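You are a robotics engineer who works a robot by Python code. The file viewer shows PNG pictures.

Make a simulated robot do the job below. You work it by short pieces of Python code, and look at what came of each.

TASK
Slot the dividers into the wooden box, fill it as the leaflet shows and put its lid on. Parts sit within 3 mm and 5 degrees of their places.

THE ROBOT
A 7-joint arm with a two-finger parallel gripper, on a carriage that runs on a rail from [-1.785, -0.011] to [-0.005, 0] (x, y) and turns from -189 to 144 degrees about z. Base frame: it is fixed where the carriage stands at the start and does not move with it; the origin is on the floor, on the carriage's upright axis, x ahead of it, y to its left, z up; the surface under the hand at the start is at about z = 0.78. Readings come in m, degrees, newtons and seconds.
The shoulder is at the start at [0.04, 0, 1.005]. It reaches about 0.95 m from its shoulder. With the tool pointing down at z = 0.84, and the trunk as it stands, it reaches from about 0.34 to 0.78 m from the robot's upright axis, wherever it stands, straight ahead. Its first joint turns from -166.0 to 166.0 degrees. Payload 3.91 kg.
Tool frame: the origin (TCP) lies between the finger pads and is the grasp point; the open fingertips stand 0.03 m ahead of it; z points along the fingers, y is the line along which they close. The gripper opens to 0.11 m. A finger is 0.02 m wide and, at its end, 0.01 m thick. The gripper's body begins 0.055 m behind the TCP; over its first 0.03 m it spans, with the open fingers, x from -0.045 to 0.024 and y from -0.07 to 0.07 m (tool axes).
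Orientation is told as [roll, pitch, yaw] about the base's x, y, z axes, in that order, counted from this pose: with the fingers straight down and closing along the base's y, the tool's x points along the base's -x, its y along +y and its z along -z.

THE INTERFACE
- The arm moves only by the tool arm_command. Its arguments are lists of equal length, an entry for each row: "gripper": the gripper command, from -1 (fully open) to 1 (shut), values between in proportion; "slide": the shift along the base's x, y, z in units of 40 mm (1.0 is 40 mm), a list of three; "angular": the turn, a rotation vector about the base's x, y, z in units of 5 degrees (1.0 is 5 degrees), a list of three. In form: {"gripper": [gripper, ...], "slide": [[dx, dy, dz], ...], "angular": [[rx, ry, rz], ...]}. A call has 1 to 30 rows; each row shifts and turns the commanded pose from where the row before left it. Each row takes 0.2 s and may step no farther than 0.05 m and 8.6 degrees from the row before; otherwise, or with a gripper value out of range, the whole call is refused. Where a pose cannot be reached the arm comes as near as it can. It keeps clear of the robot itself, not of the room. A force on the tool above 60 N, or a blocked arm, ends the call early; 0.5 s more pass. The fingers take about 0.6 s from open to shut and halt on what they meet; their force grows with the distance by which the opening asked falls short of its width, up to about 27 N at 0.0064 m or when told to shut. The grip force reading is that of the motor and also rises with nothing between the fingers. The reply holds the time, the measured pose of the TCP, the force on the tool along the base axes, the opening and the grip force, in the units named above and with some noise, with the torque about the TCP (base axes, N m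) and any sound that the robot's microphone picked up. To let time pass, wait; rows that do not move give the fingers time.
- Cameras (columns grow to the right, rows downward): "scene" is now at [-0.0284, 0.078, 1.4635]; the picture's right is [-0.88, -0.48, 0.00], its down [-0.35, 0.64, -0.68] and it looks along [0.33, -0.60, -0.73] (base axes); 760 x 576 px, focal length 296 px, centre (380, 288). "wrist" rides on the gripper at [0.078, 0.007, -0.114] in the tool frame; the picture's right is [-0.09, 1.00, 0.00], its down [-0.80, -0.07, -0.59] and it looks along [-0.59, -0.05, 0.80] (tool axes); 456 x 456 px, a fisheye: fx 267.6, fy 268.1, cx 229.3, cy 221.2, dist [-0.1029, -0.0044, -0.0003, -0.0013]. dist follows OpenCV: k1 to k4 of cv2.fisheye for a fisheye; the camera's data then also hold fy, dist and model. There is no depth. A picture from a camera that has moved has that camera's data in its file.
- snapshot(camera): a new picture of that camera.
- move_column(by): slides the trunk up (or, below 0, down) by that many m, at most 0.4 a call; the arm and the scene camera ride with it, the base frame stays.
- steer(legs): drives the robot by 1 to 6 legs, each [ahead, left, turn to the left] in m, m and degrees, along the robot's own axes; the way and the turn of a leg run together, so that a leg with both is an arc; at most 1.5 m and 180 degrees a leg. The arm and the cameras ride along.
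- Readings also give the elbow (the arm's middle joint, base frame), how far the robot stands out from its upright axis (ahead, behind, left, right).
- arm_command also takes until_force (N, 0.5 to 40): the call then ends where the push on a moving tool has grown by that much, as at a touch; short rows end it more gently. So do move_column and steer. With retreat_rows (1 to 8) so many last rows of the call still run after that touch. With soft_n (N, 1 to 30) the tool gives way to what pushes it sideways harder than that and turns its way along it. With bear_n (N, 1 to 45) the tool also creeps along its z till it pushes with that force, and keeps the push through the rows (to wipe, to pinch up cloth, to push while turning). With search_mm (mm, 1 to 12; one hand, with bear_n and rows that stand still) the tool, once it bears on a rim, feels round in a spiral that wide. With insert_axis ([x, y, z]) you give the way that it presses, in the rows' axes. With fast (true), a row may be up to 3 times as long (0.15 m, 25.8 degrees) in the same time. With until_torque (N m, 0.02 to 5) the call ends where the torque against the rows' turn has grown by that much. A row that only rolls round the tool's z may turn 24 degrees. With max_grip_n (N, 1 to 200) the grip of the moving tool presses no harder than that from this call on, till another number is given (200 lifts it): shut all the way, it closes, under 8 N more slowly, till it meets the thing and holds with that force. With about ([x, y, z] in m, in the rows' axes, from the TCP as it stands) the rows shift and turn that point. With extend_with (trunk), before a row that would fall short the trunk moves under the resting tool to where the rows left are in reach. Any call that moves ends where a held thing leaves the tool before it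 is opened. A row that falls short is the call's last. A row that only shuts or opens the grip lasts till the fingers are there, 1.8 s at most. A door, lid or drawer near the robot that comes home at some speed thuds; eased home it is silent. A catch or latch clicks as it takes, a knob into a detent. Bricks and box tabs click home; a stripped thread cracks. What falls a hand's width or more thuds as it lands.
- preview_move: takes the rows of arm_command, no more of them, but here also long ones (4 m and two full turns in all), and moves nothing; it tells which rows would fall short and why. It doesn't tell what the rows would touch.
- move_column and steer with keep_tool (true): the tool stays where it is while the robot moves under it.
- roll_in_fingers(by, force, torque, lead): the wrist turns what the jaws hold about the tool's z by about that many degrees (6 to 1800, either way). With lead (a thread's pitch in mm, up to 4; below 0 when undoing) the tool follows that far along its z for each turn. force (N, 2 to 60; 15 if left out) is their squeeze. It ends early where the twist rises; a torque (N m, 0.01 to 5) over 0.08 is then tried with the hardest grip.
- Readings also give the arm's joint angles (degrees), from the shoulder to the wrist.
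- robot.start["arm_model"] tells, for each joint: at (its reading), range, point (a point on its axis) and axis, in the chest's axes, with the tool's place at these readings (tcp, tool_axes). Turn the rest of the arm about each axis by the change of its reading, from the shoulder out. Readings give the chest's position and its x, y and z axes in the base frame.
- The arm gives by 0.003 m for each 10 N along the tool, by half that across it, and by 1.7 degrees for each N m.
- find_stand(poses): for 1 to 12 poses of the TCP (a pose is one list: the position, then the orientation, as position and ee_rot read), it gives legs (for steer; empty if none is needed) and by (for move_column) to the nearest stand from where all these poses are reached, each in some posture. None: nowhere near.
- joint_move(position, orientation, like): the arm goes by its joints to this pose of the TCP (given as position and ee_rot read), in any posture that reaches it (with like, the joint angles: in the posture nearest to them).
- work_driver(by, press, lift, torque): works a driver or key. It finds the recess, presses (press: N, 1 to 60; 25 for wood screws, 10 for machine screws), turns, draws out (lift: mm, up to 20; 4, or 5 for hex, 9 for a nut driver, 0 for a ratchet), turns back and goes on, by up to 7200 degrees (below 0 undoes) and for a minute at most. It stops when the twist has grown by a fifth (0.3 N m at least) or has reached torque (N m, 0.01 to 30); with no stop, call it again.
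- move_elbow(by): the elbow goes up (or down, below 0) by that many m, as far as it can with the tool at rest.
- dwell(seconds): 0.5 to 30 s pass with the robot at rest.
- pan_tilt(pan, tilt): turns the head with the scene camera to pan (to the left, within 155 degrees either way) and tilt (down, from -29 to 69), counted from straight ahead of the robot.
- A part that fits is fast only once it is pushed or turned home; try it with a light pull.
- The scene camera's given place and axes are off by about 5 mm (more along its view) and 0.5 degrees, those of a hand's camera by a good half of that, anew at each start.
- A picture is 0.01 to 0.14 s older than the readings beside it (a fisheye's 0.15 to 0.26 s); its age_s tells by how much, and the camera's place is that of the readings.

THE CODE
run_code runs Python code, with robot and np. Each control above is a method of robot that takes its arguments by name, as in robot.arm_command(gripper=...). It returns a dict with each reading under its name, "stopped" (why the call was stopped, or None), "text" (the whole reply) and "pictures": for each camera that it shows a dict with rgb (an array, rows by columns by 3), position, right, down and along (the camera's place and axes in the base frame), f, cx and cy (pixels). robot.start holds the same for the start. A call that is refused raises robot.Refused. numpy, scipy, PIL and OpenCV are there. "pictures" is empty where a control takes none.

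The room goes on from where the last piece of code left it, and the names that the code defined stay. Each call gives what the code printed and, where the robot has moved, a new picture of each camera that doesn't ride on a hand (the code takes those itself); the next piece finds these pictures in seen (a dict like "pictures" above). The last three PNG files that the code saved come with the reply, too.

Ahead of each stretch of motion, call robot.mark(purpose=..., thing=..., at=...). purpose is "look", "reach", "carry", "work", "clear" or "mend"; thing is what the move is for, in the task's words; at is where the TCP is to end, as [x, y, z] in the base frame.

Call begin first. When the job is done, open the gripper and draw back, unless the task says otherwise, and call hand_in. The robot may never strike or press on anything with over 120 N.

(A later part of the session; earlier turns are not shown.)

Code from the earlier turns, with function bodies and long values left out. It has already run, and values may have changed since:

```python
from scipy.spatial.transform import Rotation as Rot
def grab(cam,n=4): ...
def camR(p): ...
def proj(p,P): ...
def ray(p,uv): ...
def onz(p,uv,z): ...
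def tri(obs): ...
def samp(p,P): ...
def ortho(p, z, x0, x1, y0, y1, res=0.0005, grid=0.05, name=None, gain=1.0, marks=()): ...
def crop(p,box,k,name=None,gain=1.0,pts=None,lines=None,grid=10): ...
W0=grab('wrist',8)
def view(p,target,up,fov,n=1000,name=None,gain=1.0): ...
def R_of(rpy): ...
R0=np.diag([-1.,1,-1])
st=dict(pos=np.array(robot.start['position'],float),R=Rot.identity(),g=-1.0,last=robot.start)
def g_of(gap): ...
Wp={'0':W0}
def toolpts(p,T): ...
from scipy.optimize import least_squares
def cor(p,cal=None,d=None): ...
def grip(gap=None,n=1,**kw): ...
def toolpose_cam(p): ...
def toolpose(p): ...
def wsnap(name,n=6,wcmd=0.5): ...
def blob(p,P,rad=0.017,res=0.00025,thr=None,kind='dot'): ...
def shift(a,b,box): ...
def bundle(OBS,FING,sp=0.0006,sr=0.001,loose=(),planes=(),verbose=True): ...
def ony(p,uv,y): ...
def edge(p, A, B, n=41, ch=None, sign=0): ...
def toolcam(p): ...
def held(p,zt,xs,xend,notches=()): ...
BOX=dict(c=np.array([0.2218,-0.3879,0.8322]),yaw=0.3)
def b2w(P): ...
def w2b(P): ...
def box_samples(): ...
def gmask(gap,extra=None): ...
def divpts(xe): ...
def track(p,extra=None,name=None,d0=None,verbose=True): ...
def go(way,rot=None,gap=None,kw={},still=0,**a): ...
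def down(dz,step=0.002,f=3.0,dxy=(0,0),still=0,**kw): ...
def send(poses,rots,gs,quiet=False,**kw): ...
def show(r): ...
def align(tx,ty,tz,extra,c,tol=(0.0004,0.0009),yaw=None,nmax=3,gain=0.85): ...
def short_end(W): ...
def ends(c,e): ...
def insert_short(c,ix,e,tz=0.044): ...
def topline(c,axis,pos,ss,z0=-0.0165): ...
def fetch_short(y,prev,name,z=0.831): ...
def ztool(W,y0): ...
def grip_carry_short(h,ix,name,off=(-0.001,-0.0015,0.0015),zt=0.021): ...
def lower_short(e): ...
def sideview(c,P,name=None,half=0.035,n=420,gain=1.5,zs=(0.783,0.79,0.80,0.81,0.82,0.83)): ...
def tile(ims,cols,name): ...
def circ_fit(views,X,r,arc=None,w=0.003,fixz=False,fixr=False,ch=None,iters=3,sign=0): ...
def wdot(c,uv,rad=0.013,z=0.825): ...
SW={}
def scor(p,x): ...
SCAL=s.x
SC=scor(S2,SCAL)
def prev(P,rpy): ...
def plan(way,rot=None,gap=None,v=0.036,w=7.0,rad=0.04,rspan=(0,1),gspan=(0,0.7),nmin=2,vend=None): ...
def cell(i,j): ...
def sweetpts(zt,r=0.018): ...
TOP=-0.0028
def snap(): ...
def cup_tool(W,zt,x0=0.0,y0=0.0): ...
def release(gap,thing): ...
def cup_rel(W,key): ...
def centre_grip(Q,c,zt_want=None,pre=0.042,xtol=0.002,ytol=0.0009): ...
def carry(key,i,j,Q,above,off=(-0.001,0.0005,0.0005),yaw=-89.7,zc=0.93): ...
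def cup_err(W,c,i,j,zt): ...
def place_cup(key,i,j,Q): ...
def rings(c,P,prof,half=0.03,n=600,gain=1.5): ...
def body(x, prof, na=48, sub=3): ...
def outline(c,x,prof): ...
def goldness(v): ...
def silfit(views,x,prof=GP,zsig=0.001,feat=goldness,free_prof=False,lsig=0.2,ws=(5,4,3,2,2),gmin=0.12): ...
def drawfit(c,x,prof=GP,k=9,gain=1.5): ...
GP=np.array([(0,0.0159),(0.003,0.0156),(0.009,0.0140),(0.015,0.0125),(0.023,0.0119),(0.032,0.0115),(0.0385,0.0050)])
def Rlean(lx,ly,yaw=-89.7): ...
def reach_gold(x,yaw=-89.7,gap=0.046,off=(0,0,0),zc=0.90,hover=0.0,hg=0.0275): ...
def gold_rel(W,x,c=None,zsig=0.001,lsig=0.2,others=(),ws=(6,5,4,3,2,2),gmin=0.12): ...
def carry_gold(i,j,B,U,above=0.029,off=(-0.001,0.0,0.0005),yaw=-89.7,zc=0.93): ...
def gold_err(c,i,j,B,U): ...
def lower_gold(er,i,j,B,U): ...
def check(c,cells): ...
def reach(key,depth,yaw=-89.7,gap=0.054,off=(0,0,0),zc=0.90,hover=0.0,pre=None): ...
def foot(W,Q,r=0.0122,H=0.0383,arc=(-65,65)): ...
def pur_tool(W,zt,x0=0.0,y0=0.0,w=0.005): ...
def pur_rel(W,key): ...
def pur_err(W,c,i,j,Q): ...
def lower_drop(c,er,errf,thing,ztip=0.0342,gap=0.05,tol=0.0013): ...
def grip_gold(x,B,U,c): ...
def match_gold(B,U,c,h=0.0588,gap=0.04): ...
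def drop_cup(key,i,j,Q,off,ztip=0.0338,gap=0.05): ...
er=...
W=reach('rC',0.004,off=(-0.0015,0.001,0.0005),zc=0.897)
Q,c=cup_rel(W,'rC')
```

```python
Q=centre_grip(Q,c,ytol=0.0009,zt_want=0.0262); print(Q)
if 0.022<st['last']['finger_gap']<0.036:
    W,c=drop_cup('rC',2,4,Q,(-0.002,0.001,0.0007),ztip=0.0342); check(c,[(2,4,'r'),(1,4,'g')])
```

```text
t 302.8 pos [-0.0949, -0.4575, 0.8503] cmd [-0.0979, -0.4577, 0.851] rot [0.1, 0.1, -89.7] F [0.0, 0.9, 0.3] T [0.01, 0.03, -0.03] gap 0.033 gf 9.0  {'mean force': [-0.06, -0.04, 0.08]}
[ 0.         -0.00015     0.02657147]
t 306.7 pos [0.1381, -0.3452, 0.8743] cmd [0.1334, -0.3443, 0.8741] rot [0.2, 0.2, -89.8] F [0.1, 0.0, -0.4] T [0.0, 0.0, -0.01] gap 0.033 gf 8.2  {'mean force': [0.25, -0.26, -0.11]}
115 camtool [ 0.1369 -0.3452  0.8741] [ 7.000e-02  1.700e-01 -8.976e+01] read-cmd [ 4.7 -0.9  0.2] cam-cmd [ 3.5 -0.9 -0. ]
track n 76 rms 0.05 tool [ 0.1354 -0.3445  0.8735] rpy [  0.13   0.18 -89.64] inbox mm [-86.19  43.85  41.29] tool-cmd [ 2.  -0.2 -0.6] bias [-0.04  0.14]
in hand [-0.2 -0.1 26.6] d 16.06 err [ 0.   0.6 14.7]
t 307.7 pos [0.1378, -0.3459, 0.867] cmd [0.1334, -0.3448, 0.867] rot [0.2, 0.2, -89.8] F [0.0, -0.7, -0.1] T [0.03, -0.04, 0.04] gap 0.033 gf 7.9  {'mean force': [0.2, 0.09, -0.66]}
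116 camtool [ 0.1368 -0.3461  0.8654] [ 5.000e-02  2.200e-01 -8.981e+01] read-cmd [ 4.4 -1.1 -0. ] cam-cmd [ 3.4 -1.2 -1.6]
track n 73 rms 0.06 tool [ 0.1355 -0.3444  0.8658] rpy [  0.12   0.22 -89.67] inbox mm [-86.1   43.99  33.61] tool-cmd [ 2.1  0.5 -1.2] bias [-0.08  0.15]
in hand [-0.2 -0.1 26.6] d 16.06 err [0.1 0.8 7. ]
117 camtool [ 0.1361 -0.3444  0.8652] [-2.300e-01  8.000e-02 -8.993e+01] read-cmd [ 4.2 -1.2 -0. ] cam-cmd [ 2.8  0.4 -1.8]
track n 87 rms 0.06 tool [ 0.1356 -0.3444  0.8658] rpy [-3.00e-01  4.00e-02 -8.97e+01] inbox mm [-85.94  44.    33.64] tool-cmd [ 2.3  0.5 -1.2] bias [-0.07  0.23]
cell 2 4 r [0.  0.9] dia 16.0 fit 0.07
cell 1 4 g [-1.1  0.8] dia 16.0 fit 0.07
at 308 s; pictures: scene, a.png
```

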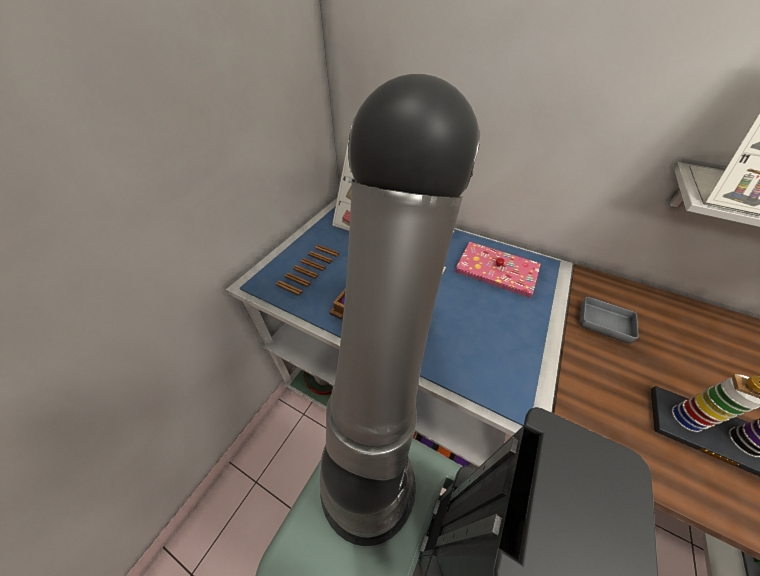

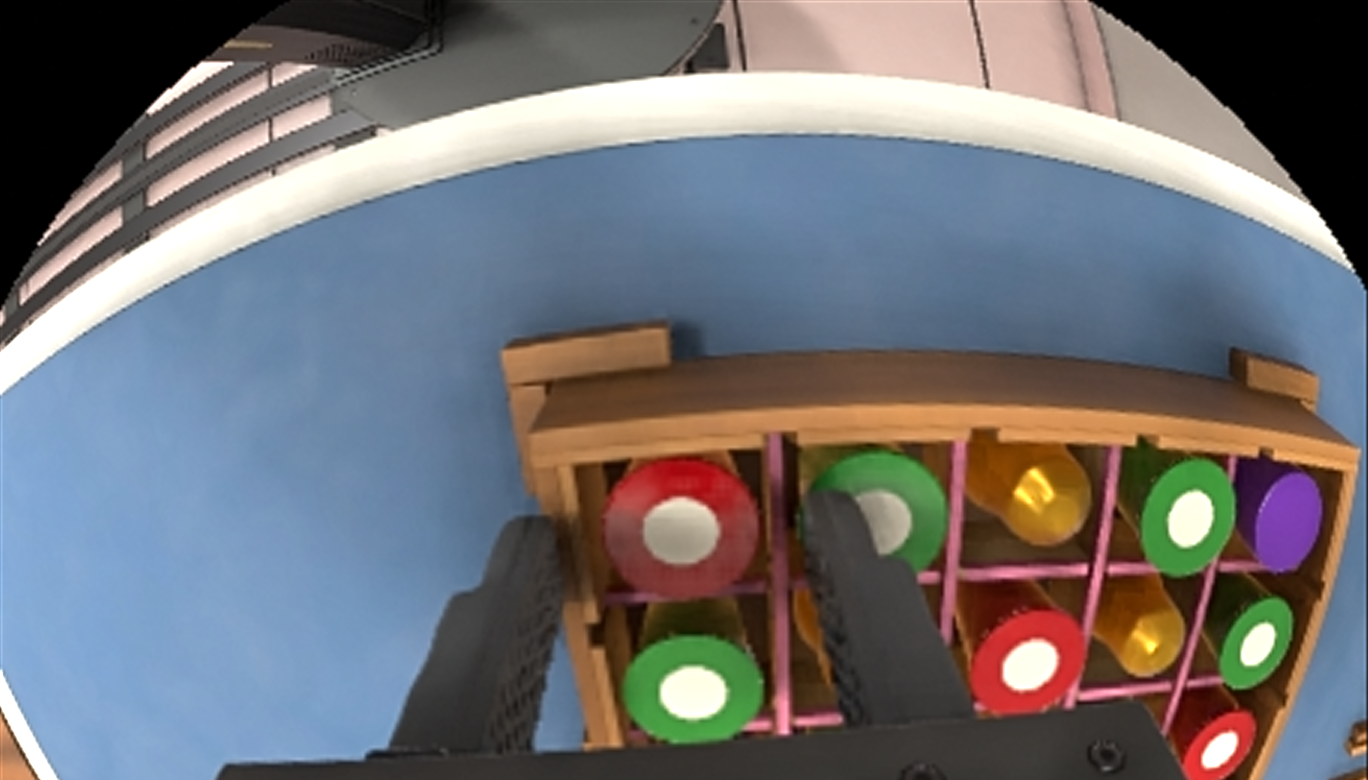

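```python
S=grab('scene',8); S2=scor(S,SCAL)
crop(S2,(445,230,555,305),12,'a.png',grid=0)
```

```text
at 308 s; pictures: a.png
```

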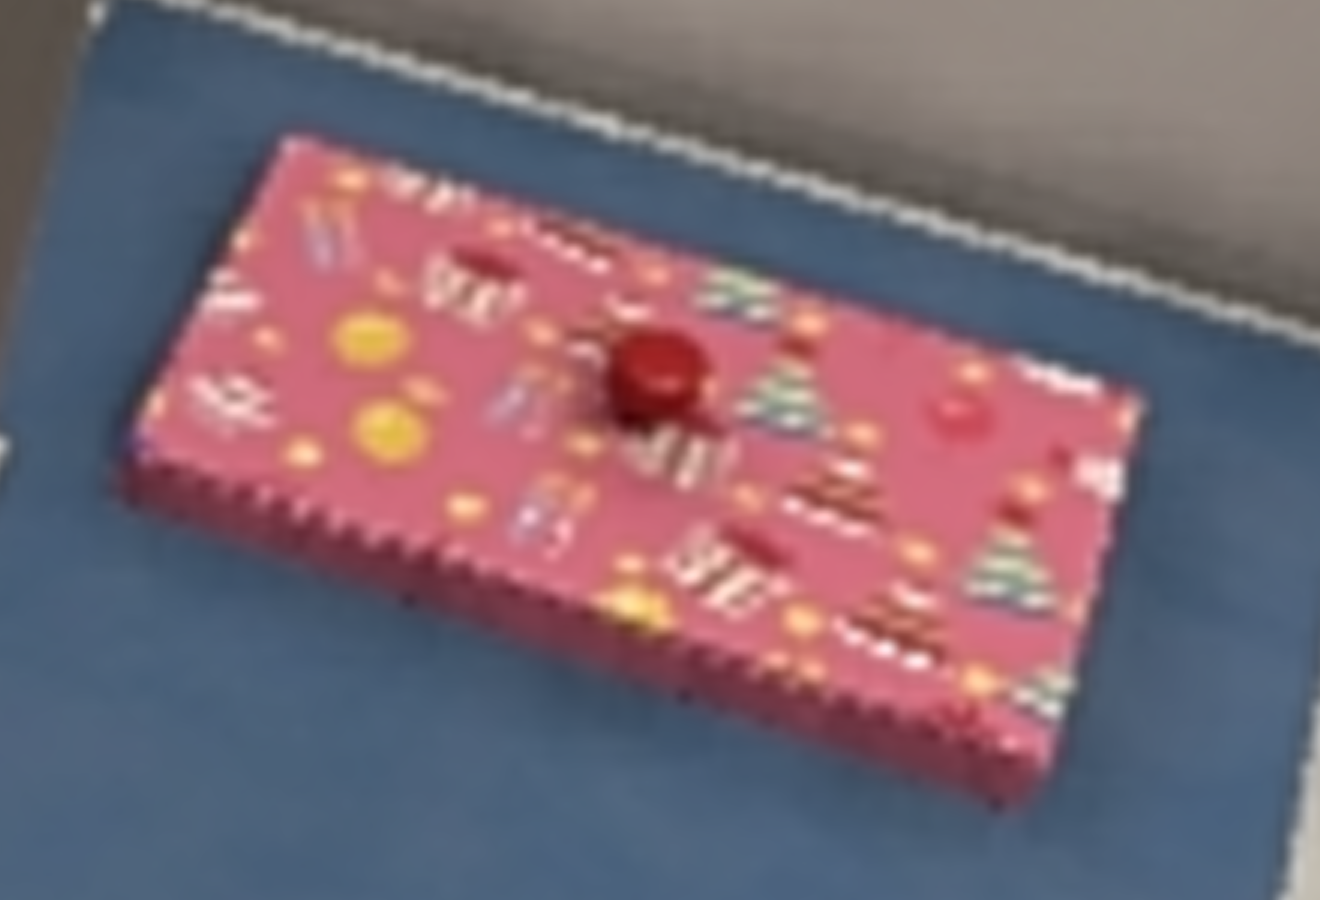

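```python
uvc=lambda a: np.array(a,float)/12+[445,230]
top=uvc([(290,135),(1145,395),(1050,765),(130,445)]); bot=uvc([(118,495),(1027,812)])
B=onz(S2,bot,0.787); print(B.round(4),np.linalg.norm(B[0]-B[1]))
for z in (0.803,0.807,0.811):
    T=onz(S2,top,z); print(z,T.round(4)[:,:2].tolist(),T.mean(0).round(4),[round(np.linalg.norm(T[i]-T[(i+1)%4]),4) for i in range(4)])
for z in (0.82,0.825,0.83,0.835):
    print(z,onz(S2,uvc([(660,362)]),z).round(4), np.linalg.norm(np.diff(onz(S2,uvc([(610,355),(708,375)]),z),axis=0)))
print(S2['position'],SC['position'])
tile([crop(Wp[k] if isinstance(Wp,dict) else Wp,(0,0,456,456),1.4,gain=1.2,grid=0) for k in ('54','86','89')],3,'b.png')
```

```text
[[ 0.0902 -0.6444  0.787 ]
 [-0.1456 -0.6447  0.787 ]] 0.23585227330505498
0.803 [[0.093, -0.7965], [-0.1445, -0.7989], [-0.145, -0.6461], [0.091, -0.6471]] [-0.0264 -0.7221  0.803 ] [np.float64(0.2375), np.float64(0.1528), np.float64(0.236), np.float64(0.1495)]
0.807 [[0.0922, -0.7912], [-0.1438, -0.7935], [-0.1443, -0.6416], [0.0902, -0.6426]] [-0.0264 -0.7172  0.807 ] [np.float64(0.2361), np.float64(0.1518), np.float64(0.2345), np.float64(0.1485)]
0.811 [[0.0915, -0.7858], [-0.1431, -0.7881], [-0.1436, -0.6372], [0.0895, -0.6382]] [-0.0264 -0.7123  0.811 ] [np.float64(0.2346), np.float64(0.1509), np.float64(0.2331), np.float64(0.1476)]
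0.82 [[-0.0257 -0.7273  0.82  ]] 0.025254882376195435
0.825 [[-0.0257 -0.721   0.825 ]] 0.025056302840460242
0.83 [[-0.0257 -0.7146  0.83  ]] 0.024857723304725066
0.835 [[-0.0257 -0.7083  0.835 ]] 0.024659143768989863
[-0.02574918  0.07791892  1.45588834] [-0.02564918  0.07801892  1.45448834]
at 308 s; pictures: b.png
```

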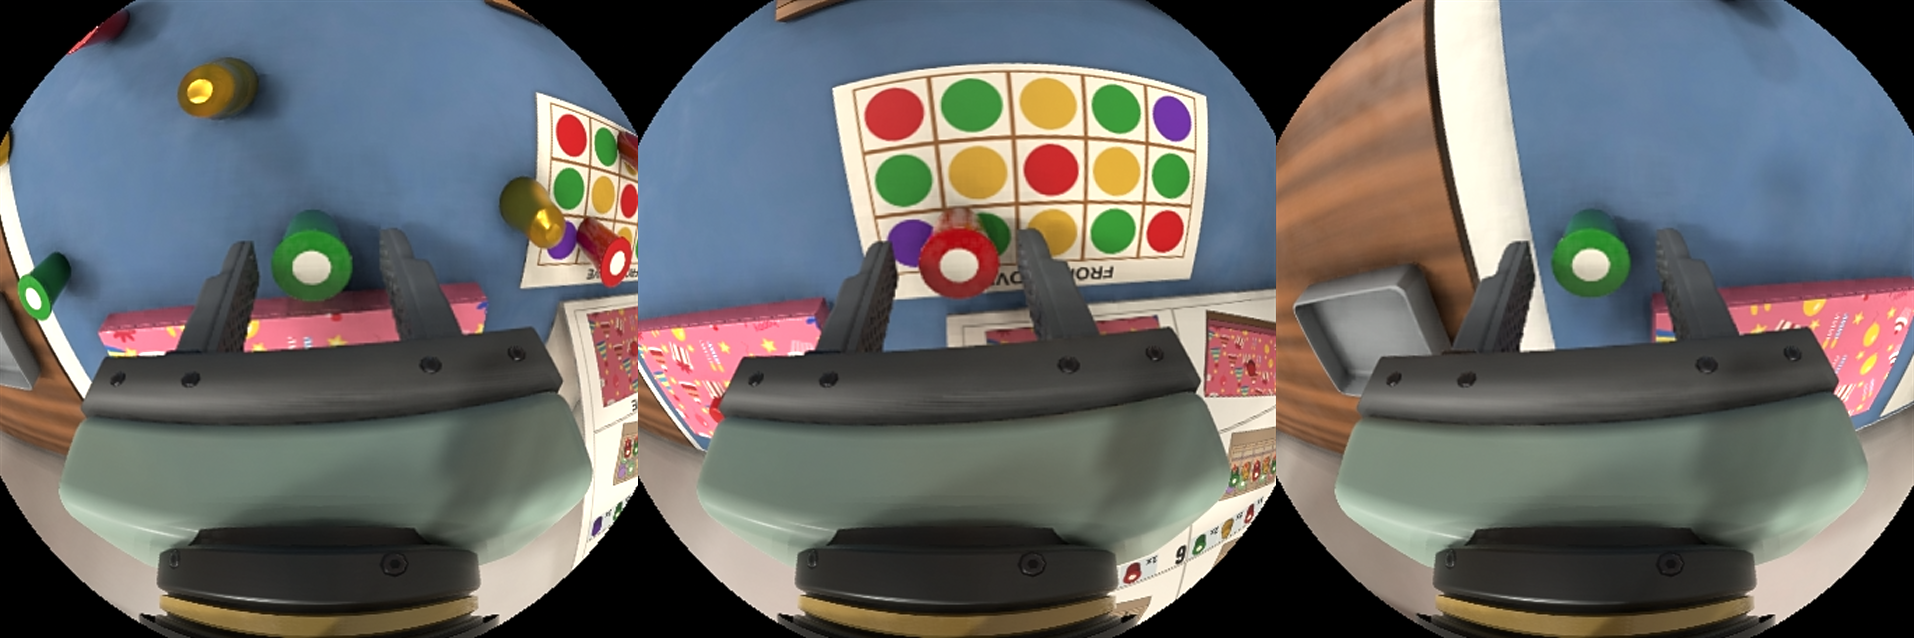

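```python
print(GP)
print(prev([-0.027,-0.719,0.842],[0,0,-89.7]))
print(prev([-0.027,-0.719,0.90],[0,0,-89.7]))
```

```text
[[0.     0.0159]
 [0.003  0.0156]
 [0.009  0.014 ]
 [0.015  0.0125]
 [0.023  0.0119]
 [0.032  0.0115]
 [0.0385 0.005 ]]
every row is in reach
every row is in reach
at 308 s; pictures: scene
```

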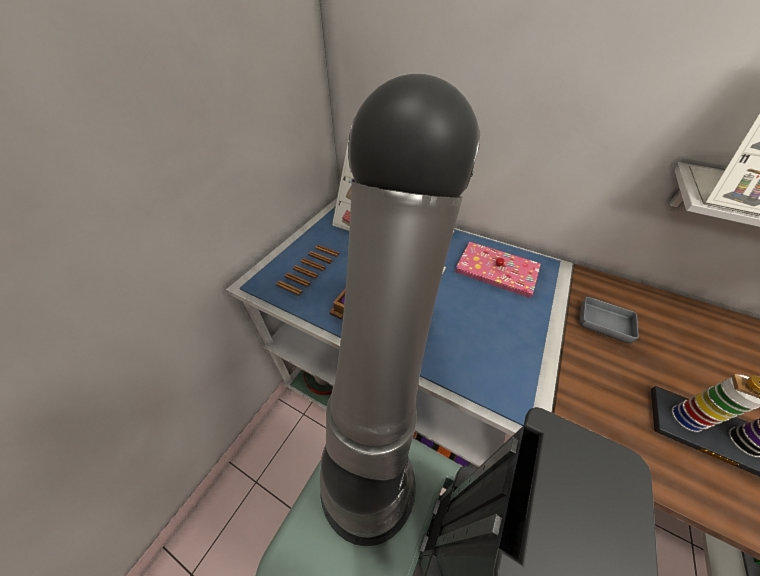

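```python
q=toolcam(W0); Rt=R_of([0,0,-89.7]).as_matrix()@R0; m=gmask(0.056)
for T in [(0.135,-0.40,0.92),(0.135,-0.43,0.92),(0.135,-0.45,0.92),(0.135,-0.43,0.94),(0.15,-0.44,0.93),(0.12,-0.43,0.94)]:
    out=[]
    for i in range(3):
        row=''
        for j in range(5):
            P=b2w(cell(i,j)+[0,0,TOP])+np.array([[0,0,0],[0.016,0,0],[-0.016,0,0],[0,0.016,0],[0,-0.016,0]])
            uv=proj(q,(P-np.array(T))@Rt); ok=[(0<=u<455 and 0<=v<455 and not m[int(v),int(u)]) for u,v in uv]
            row+=str(sum(ok))
        out.append(row)
    print(T,out)
```

```text
(0.135, -0.4, 0.92) ['55415', '55555', '55555']
(0.135, -0.43, 0.92) ['55545', '55555', '55555']
(0.135, -0.45, 0.92) ['55555', '55555', '55555']
(0.135, -0.43, 0.94) ['55555', '55555', '55555']
(0.15, -0.44, 0.93) ['55555', '55555', '55555']
(0.12, -0.43, 0.94) ['55555', '55555', '55555']
at 308 s; pictures: none, as the robot has not moved
```

```python
robot.mark(purpose='reach',thing='lid',at=[-0.026,-0.72,0.842])
p0=st['pos'].copy()
r=go([(p0[0],p0[1],0.915),(0.132,-0.448,0.922)],gap=0.05,rad=0.03,still=2)
W=snap(); c=track(W); crop(W,(150,0,456,230),4.5,'a.png',gain=1.3,grid=0)
LAY=['rgygp','gyryg','pgygr']
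check(c,[(i,j,LAY[i][j]) for i in range(3) for j in range(5) if LAY[i][j]!='y'])
cFin=c
```

```text
t 310.0 pos [0.1349, -0.4481, 0.9201] cmd [0.132, -0.448, 0.922] rot [0.0, 0.1, -89.9] F [0.0, 0.1, -0.5] T [0.01, -0.01, 0.0] gap 0.0499 gf 0.2  {'mean force': [0.27, -0.76, 0.24]}
118 camtool [ 0.1354 -0.4472  0.9195] [ -0.17   0.19 -89.88] read-cmd [ 2.9 -0.1 -1.9] cam-cmd [ 3.4  0.8 -2.5]
track n 156 rms 0.10 tool [ 0.1343 -0.4473  0.9203] rpy [-3.500e-01 -8.000e-02 -8.982e+01] inbox mm [-87.84 -58.97  88.11] tool-cmd [ 2.3  0.7 -1.7] bias [-0.01  0.19]
cell 0 0 r [-0.8 -0.1] dia 16.2 fit 0.07
cell 0 1 g [-0.2 -0.4] dia 16.1 fit 0.03
cell 0 3 g [-0.6 -1. ] dia 16.1 fit 0.05
cell 0 4 p [-0.1 -0.2] dia 32.4 fit 0.08
cell 1 0 g [-1.   0.1] dia 16.1 fit 0.05
cell 1 2 r [-0.6  0.2] dia 16.2 fit 0.05
cell 1 4 g [-1.1 -0.2] dia 16.1 fit 0.03
cell 2 0 p [-1.  -0.5] dia 32.7 fit 0.12
cell 2 1 g [-0.7 -0.9] dia 16.1 fit 0.07
cell 2 3 g [-1.1 -0.9] dia 16.0 fit 0.04
cell 2 4 r [4.2 2.1] dia 24.3 fit 0.37
at 310 s; pictures: scene, a.png
```

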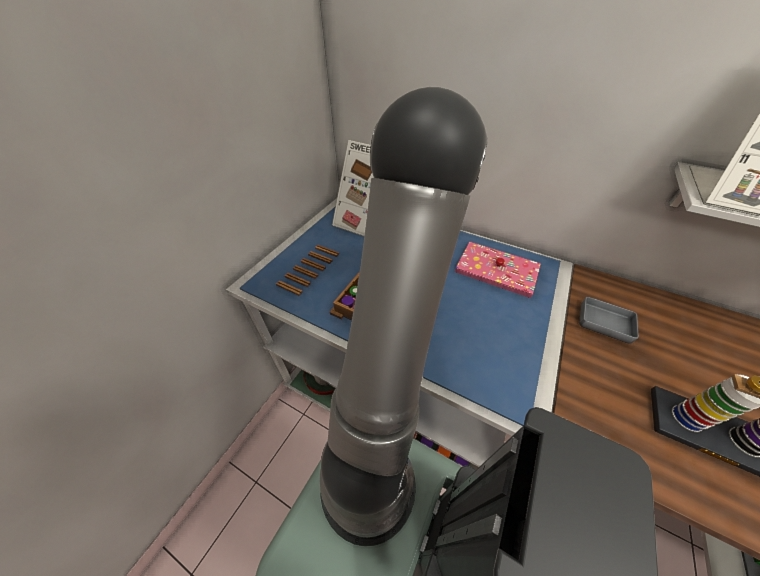

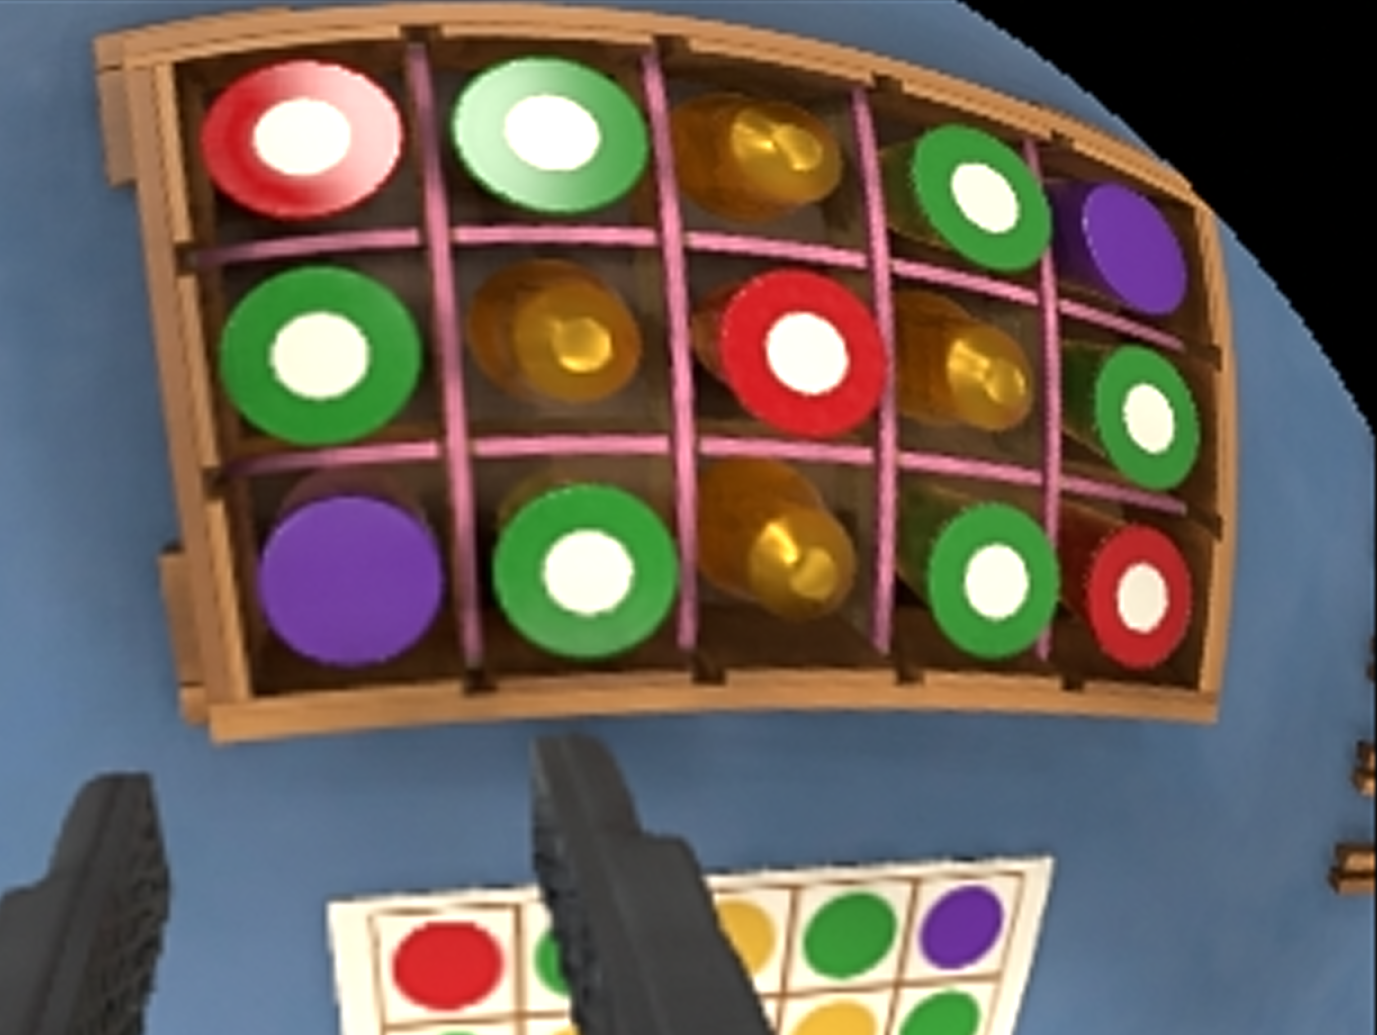

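```python
for (i,j) in [(2,4),(1,4),(2,3)]:
    x,e=circ_fit([c],b2w(cell(i,j)+[0,0,TOP]),0.0168,fixz=True,w=0.003); print(i,j,((w2b(x[:3])-cell(i,j))[:2]*1e3).round(1),round(x[3]*2e3,1),round(e,2))
ims=[]
for (i,j) in [(0,2),(1,1),(1,3),(2,2)]:
    x,_=silfit([c],np.r_[b2w(cell(i,j)+[0,0,-0.0413]),0,0],zsig=0.0003,lsig=0.01,ws=(3,2,2)); print(i,j,((w2b(x[:3])-cell(i,j))*1e3).round(1)); ims.append(drawfit(c,x))
tile(ims,2,'a.png')
ortho(c,BOX['c'][2]+TOP,0.1,0.345,-0.47,-0.305,res=0.0002,grid=0,name='b.png',gain=1.3,marks=[b2w(cell(i,j)) for i in range(3) for j in range(5)])
```

```text
2 4 [-0.2  0.2] 33.0 0.06
1 4 [-1.2 -0.1] 33.8 0.05
2 3 [-1.2 -0.9] 33.0 0.06
base [ 224.7 -431.9  790.9] lean deg [-0.1  0.3] n 31 med px 0.40 
0 2 [  2.6  -0.9 -41.3]
base [ 260.6 -384.4  791. ] lean deg [ 0.2 -5.6] n 22 med px 0.35 
1 1 [ -4.3   3.3 -41.2]
base [ 178.9 -388.   790.9] lean deg [ 0.  -0.8] n 35 med px 0.12 
1 3 [  0.2   0.2 -41.3]
base [ 223.3 -344.6  791. ] lean deg [ 2.8 -1.1] n 46 med px 0.33 
2 2 [  1.7   0.2 -41.2]
at 310 s; pictures: a.png, b.png
```

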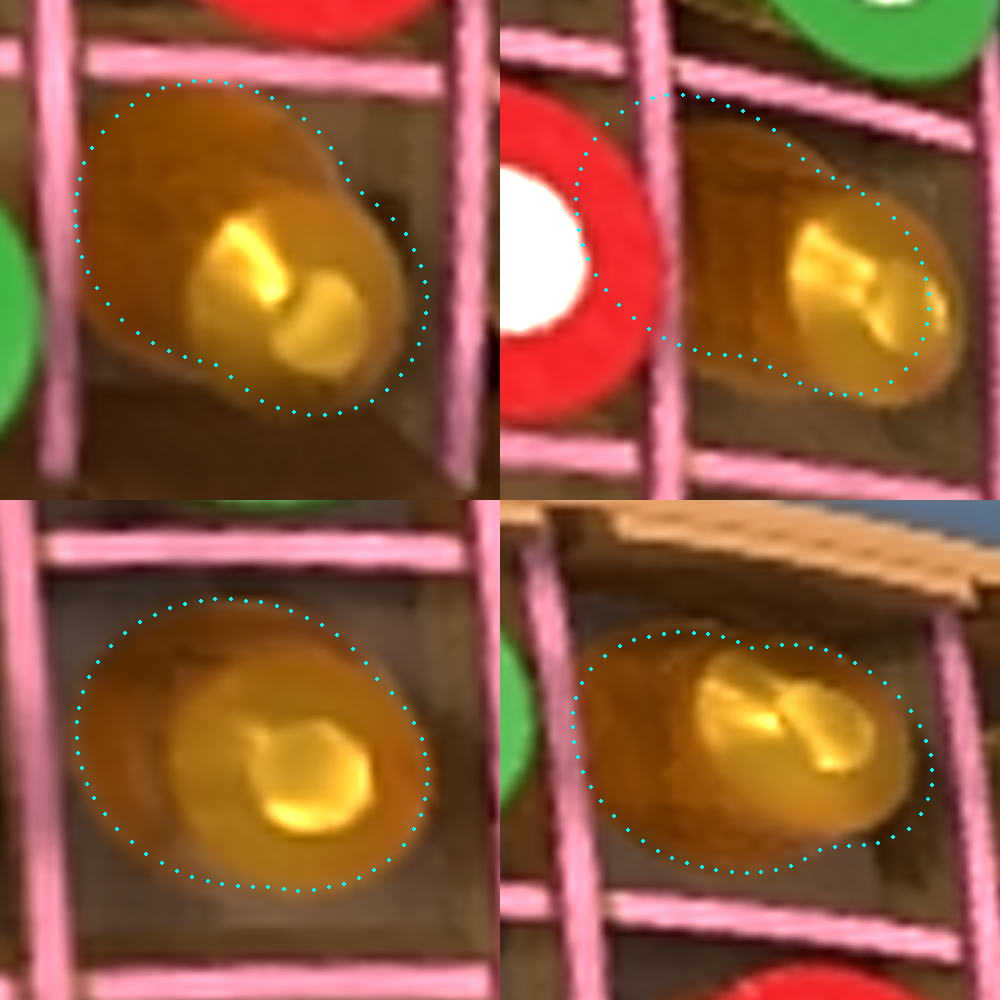

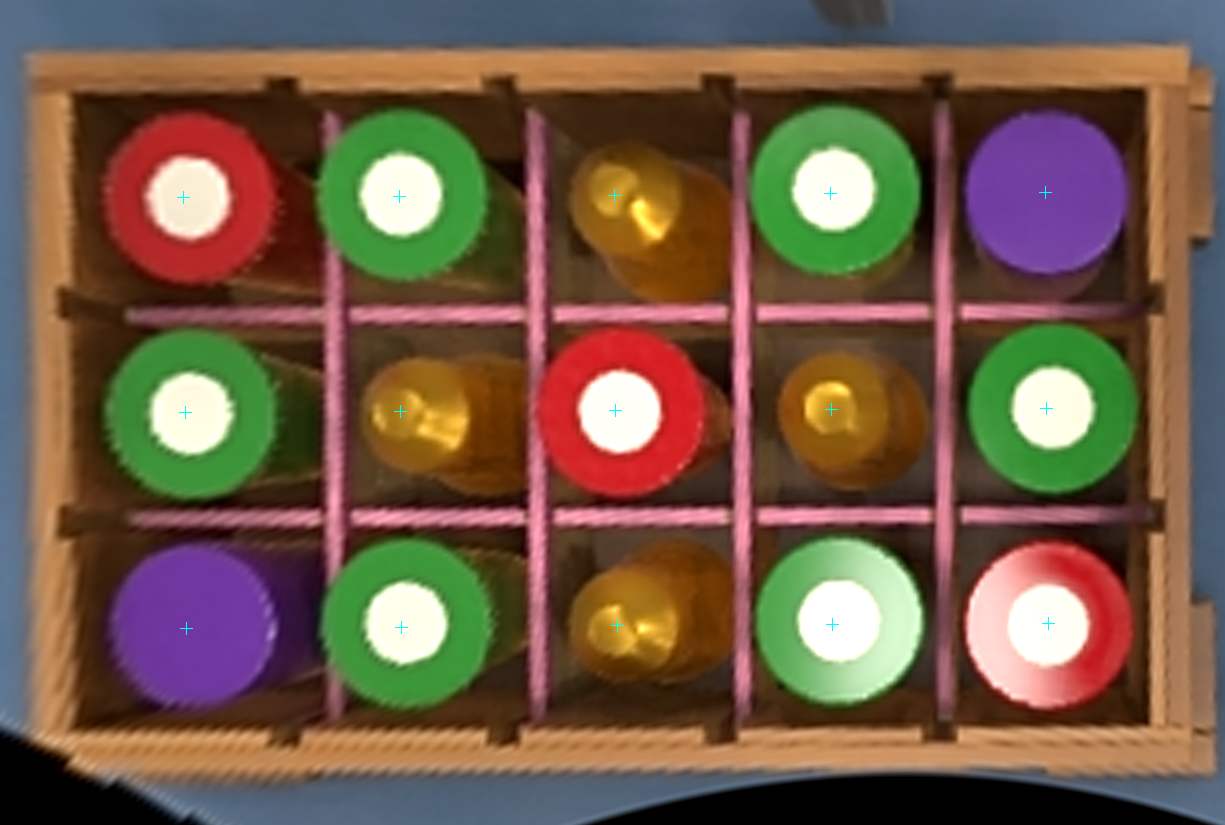

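```python
robot.mark(purpose='reach',thing='lid',at=[-0.026,-0.72,0.842])
r=go([(-0.028,-0.719,0.922),(-0.028,-0.719,0.878)],gap=0.05,rad=0.04,still=2,vend=True)
W=snap(); cL1=cor(W); crop(W,(0,0,456,300),3,'a.png',gain=1.2,grid=0); print(r['text'])
```

```text
t 313.5 pos [-0.025, -0.719, 0.8764] cmd [-0.028, -0.719, 0.878] rot [-0.1, 0.0, -89.8] F [0.4, -0.2, -0.6] T [0.03, -0.01, 0.01] gap 0.0499 gf 0.1  {'mean force': [0.26, -0.19, -0.37]}
119 camtool [-0.0256 -0.7191  0.8763] [-2.900e-01  2.000e-02 -8.984e+01] read-cmd [ 3.   0.  -1.6] cam-cmd [ 2.4 -0.1 -1.7]
clock: 313.5
position: [-0.025, -0.719, 0.8764]
ee_rot: [-0.1, 0.0, -89.8]
ft_force: [0.4, -0.2, -0.6]
mean force: [0.26, -0.19, -0.37]
wrist_torque: [0.03, -0.01, 0.01]
finger_gap: 0.0499
grasp_force: 0.1
joint angles: [96.4, 66.5, 4.4, 36.1, -4.2, 77.5, -3.9]
elbow: [0.0009, -0.3621, 1.1242]
joints allow a turn about the tool's z of: [190.0, -180.0]
trunk travel left (down, up): [-0.452, 0.138]
robot x, y, heading: [0.0015, -0.0028, -0.0]
stands out: [0.209, 1.995, 0.22, 0.765]
chest position: [-0.0002, 0.0005, 1.0078]
chest axes: [[1.0, 0.0, 0.0], [0.0, 1.0, 0.0], [0.0, 0.0, 1.0]]
head pan, tilt: [-61.4, 47.1]
at 314 s; pictures: scene, a.png
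```

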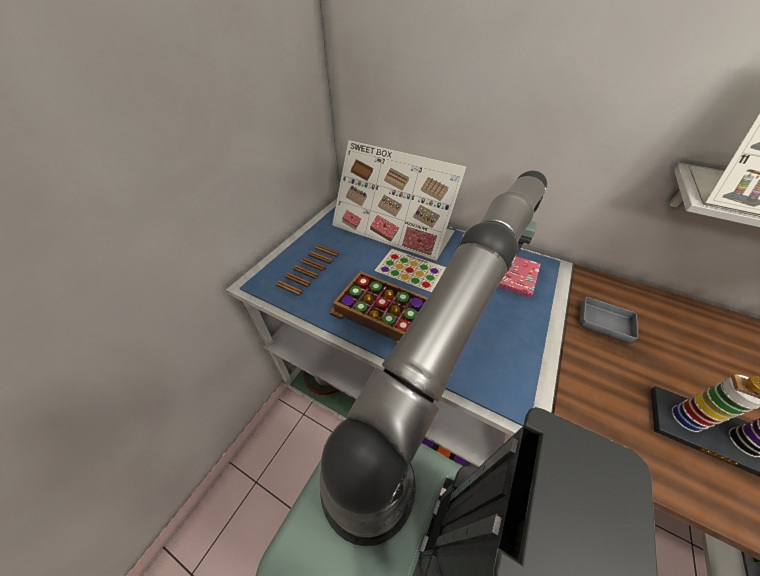

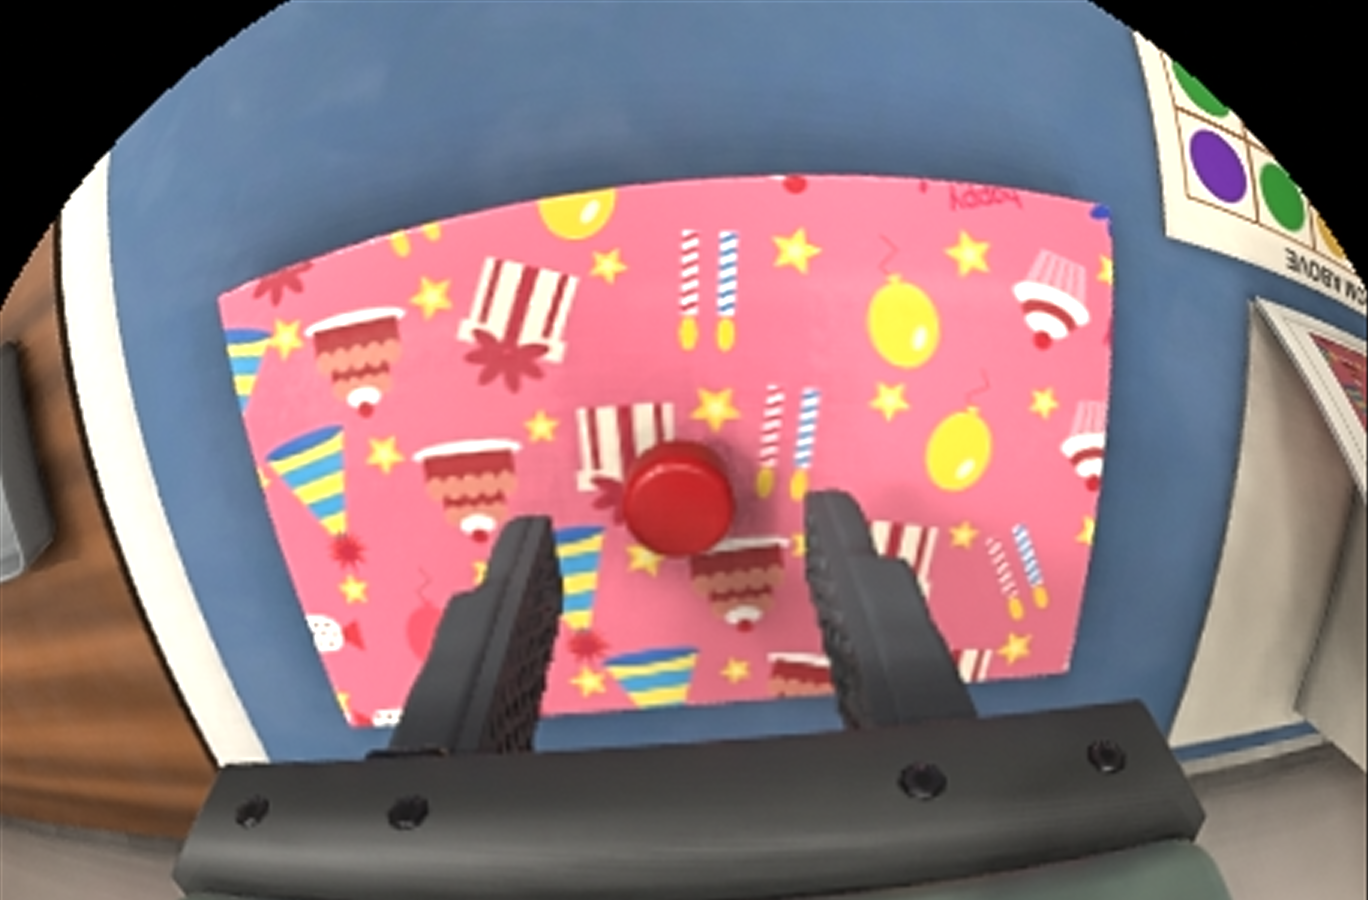

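```python
def lid_edges(c,x,half,z,m,w=0.004,R=None,ch=(1,0,-1)):
    # x: cx,cy,yaw(rad)
    M=[]; Rz=Rot.from_euler('z',x[2]).as_matrix()
    for ax,s in((0,1),(0,-1),(1,1),(1,-1)):
        for t in np.arange(-half[1-ax]+0.004,half[1-ax]-0.003,0.004):
            p=np.zeros(3); p[ax]=s*half[ax]; p[1-ax]=t; n=np.zeros(3); n[ax]=s
            P=Rz@p+[x[0],x[1],z]; N=Rz@n; uv=proj(c,np.array([P-N*w,P,P+N*w]))
            if (uv<0).any() or (uv>455).any() or m[uv[:,1].round().astype(int),uv[:,0].round().astype(int)].any(): continue
            e=edge(c,P+N*w,P-N*w,n=31,ch=ch,sign=1)
            if e is None or e[2]<8: continue
            M.append((ax,s,e[1]))
    return M
def lid_fit(c,x,half,z,m):
    y=np.r_[x,half]
    for w in(0.005,0.003,0.002):
        M=lid_edges(c,y[:3],y[3:],z,m,w,ch=(1,0,-0.3)); AX=np.array([a[0] for a in M]); S=np.array([a[1] for a in M]); UV=np.array([a[2] for a in M]); Q=onz(c,UV,z)
        def res(y):
            L=Rot.from_euler('z',-y[2]).apply(Q-[y[0],y[1],z]); return (L[np.arange(len(L)),AX]*S-y[3+AX])/0.0002
        s=least_squares(res,y,x_scale=0.001,loss='cauchy'); y=s.x
    print('z',z,'centre',y[:2].round(4),'yaw %.2f'%np.degrees(y[2]),'size',(y[3:]*2e3).round(1),'n',len(M),'med %.2f'%(np.median(np.abs(s.fun))*0.2)); return y,Q
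m=gmask(0.05)
for z in(0.803,0.805,0.807): y,Qe=lid_fit(cL1,[-0.026,-0.72,0.005],[0.118,0.075],z,m)
y,Qe=lid_fit(cL1,[-0.026,-0.72,0.005],[0.118,0.075],0.805,m)
crop(cL1,(200,135,252,195),14,'a.png',gain=1.3,grid=10)
S=grab('scene',8); S3=scor(S,SCAL)
crop(S3,(330,195,450,265),11,'b.png',grid=0,gain=1.2)
ortho(cL1,0.805,-0.16,0.11,-0.81,-0.63,res=0.00025,grid=0,name='c.png',marks=list(Qe[::2]))
```

```text
z 0.803 centre [-0.027  -0.7201] yaw 0.38 size [239.7 152.1] n 133 med 0.08
z 0.805 centre [0.5883 0.1717] yaw 0.41 size [  237.1 -1622.6] n 58 med 0.05
z 0.807 centre [-0.1346  0.8396] yaw 0.41 size [  234.6 -2968.9] n 57 med 0.05
z 0.805 centre [0.5883 0.1717] yaw 0.41 size [  237.1 -1622.6] n 58 med 0.05
at 314 s; pictures: a.png, b.png, c.png
```

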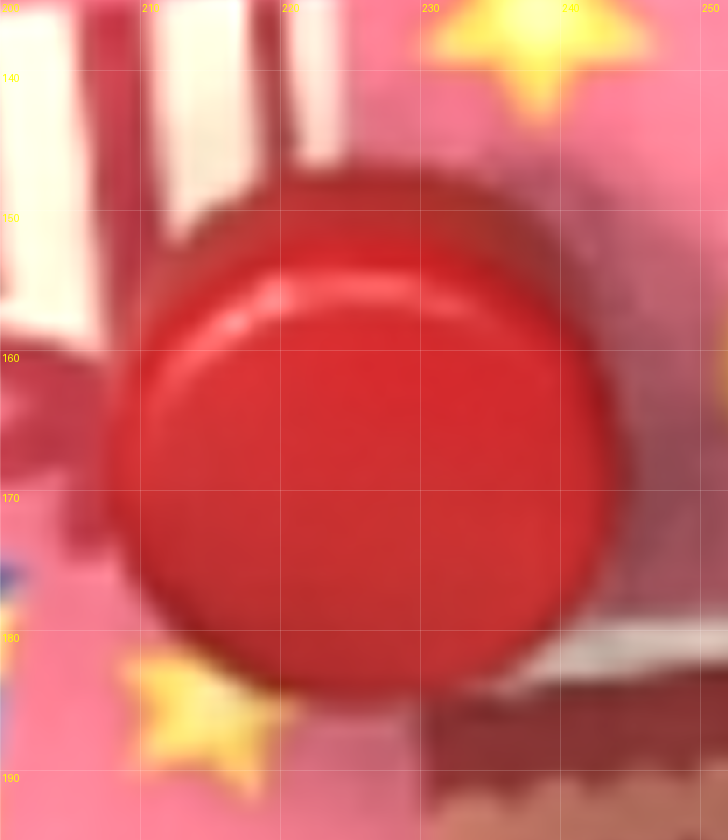

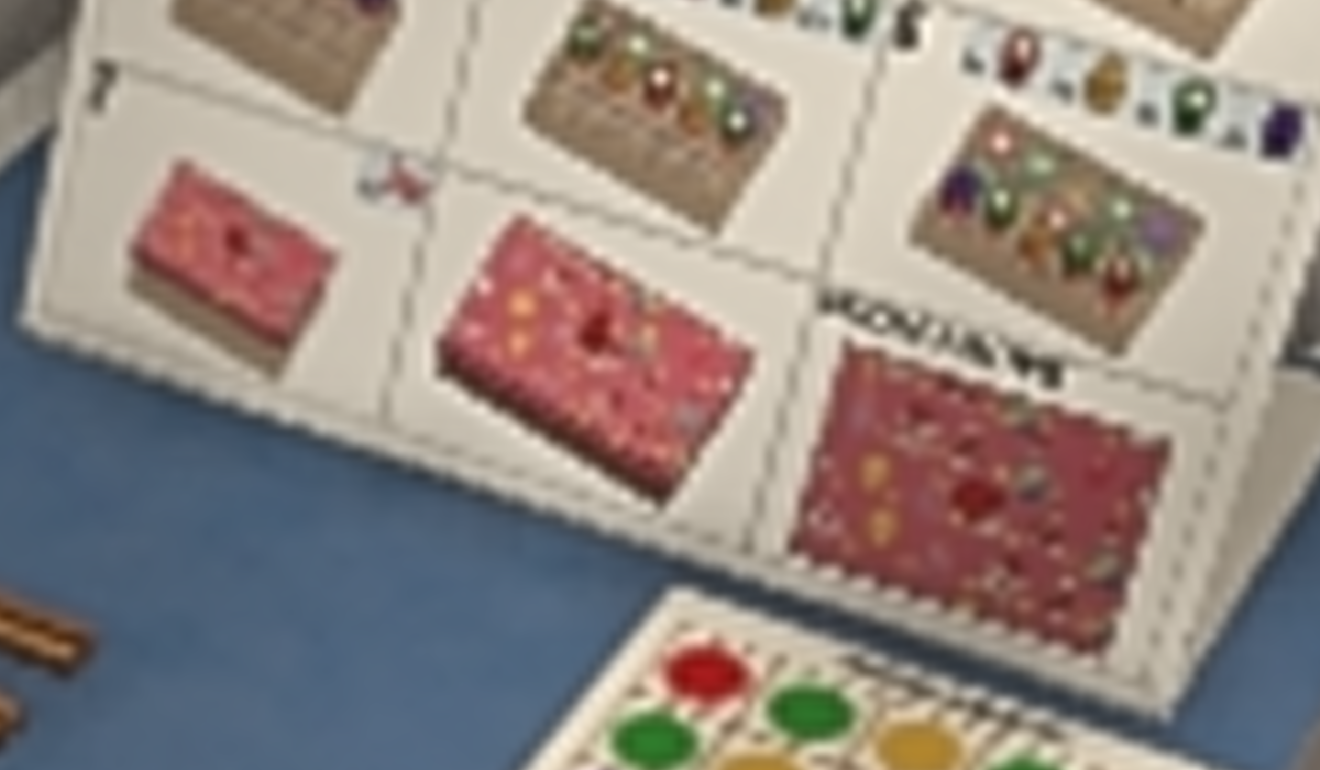

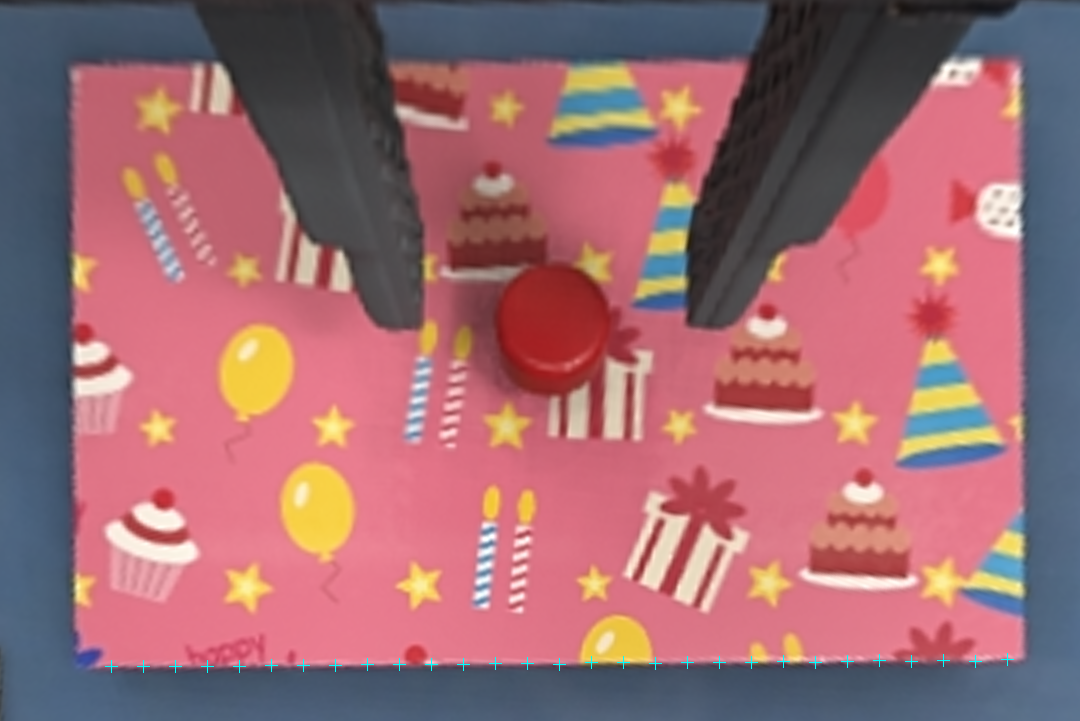

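```python
def lid_fit(c,x,half,z,m,verbose=True):
    y=np.r_[x,half]; y0=y.copy()
    for w in(0.005,0.003,0.002):
        M=lid_edges(c,y[:3],y[3:],z,m,w,ch=(1,0,-0.3)); AX=np.array([a[0] for a in M]); S=np.array([a[1] for a in M]); UV=np.array([a[2] for a in M]); Q=onz(c,UV,z)
        def res(y):
            L=Rot.from_euler('z',-y[2]).apply(Q-[y[0],y[1],z]); return np.r_[(L[np.arange(len(L)),AX]*S-y[3+AX])/0.0002,(y-y0)/0.01]
        y=least_squares(res,y,x_scale=0.001,loss='soft_l1').x
        s=least_squares(res,y,x_scale=0.001,loss='cauchy'); y=s.x
    if verbose: print('z',z,'centre',y[:2].round(4),'yaw %.2f'%np.degrees(y[2]),'size',(y[3:]*2e3).round(1),'n',len(M),'med %.2f'%(np.median(np.abs(s.fun))*0.2))
    return y,Q
for z in(0.805,0.806,0.807): y,Qe=lid_fit(cL1,[-0.027,-0.7195,0.007],[0.1178,0.075],z,m)
y,Qe=lid_fit(cL1,[-0.027,-0.7195,0.007],[0.1178,0.075],0.8065,m)
d=np.r_[y[:2],0.844]-cL1['t']; print('move',d*1e3)
if np.abs(d[:2]).max()<0.005:
    r=go([st['pos']+d],gap=0.042,still=2,v=0.014)
    W=snap(); cL2=cor(W); crop(W,(0,0,456,300),3,'a.png',gain=1.2,grid=0)
    for z in(0.805,0.806,0.807): y2,_=lid_fit(cL2,y[:3],y[3:],z,gmask(0.042))
```

```text
z 0.805 centre [-0.0269 -0.7193] yaw 0.39 size [237.1 150.5] n 128 med 0.06
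z 0.806 centre [-0.0268 -0.7193] yaw 0.39 size [235.9 150.4] n 126 med 0.06
z 0.807 centre [-0.0268 -0.7193] yaw 0.39 size [234.6 150.4] n 125 med 0.07
z 0.8065 centre [-0.0268 -0.7193] yaw 0.39 size [235.2 150.4] n 126 med 0.06
move [ -0.64794636  -0.51329571 -33.32864227]
t 315.0 pos [-0.0262, -0.7204, 0.8438] cmd [-0.0286, -0.7195, 0.8447] rot [0.0, 0.2, -89.9] F [-0.8, 0.0, 0.7] T [0.0, 0.0, -0.02] gap 0.0435 gf 0.0  {'mean force': [0.26, -0.53, 0.26]}
120 camtool [-0.0267 -0.7201  0.8443] [ -0.26   0.16 -89.85] read-cmd [ 2.4 -0.9 -0.9] cam-cmd [ 1.9 -0.6 -0.4]
z 0.805 centre [-0.0259 -0.7195] yaw 0.32 size [237.3 149.9] n 118 med 0.06
z 0.806 centre [-0.0259 -0.7195] yaw 0.32 size [235.8 149.9] n 117 med 0.05
z 0.807 centre [-0.0259 -0.7195] yaw 0.32 size [234.2 149.9] n 116 med 0.05
at 315 s; pictures: scene, a.png
```

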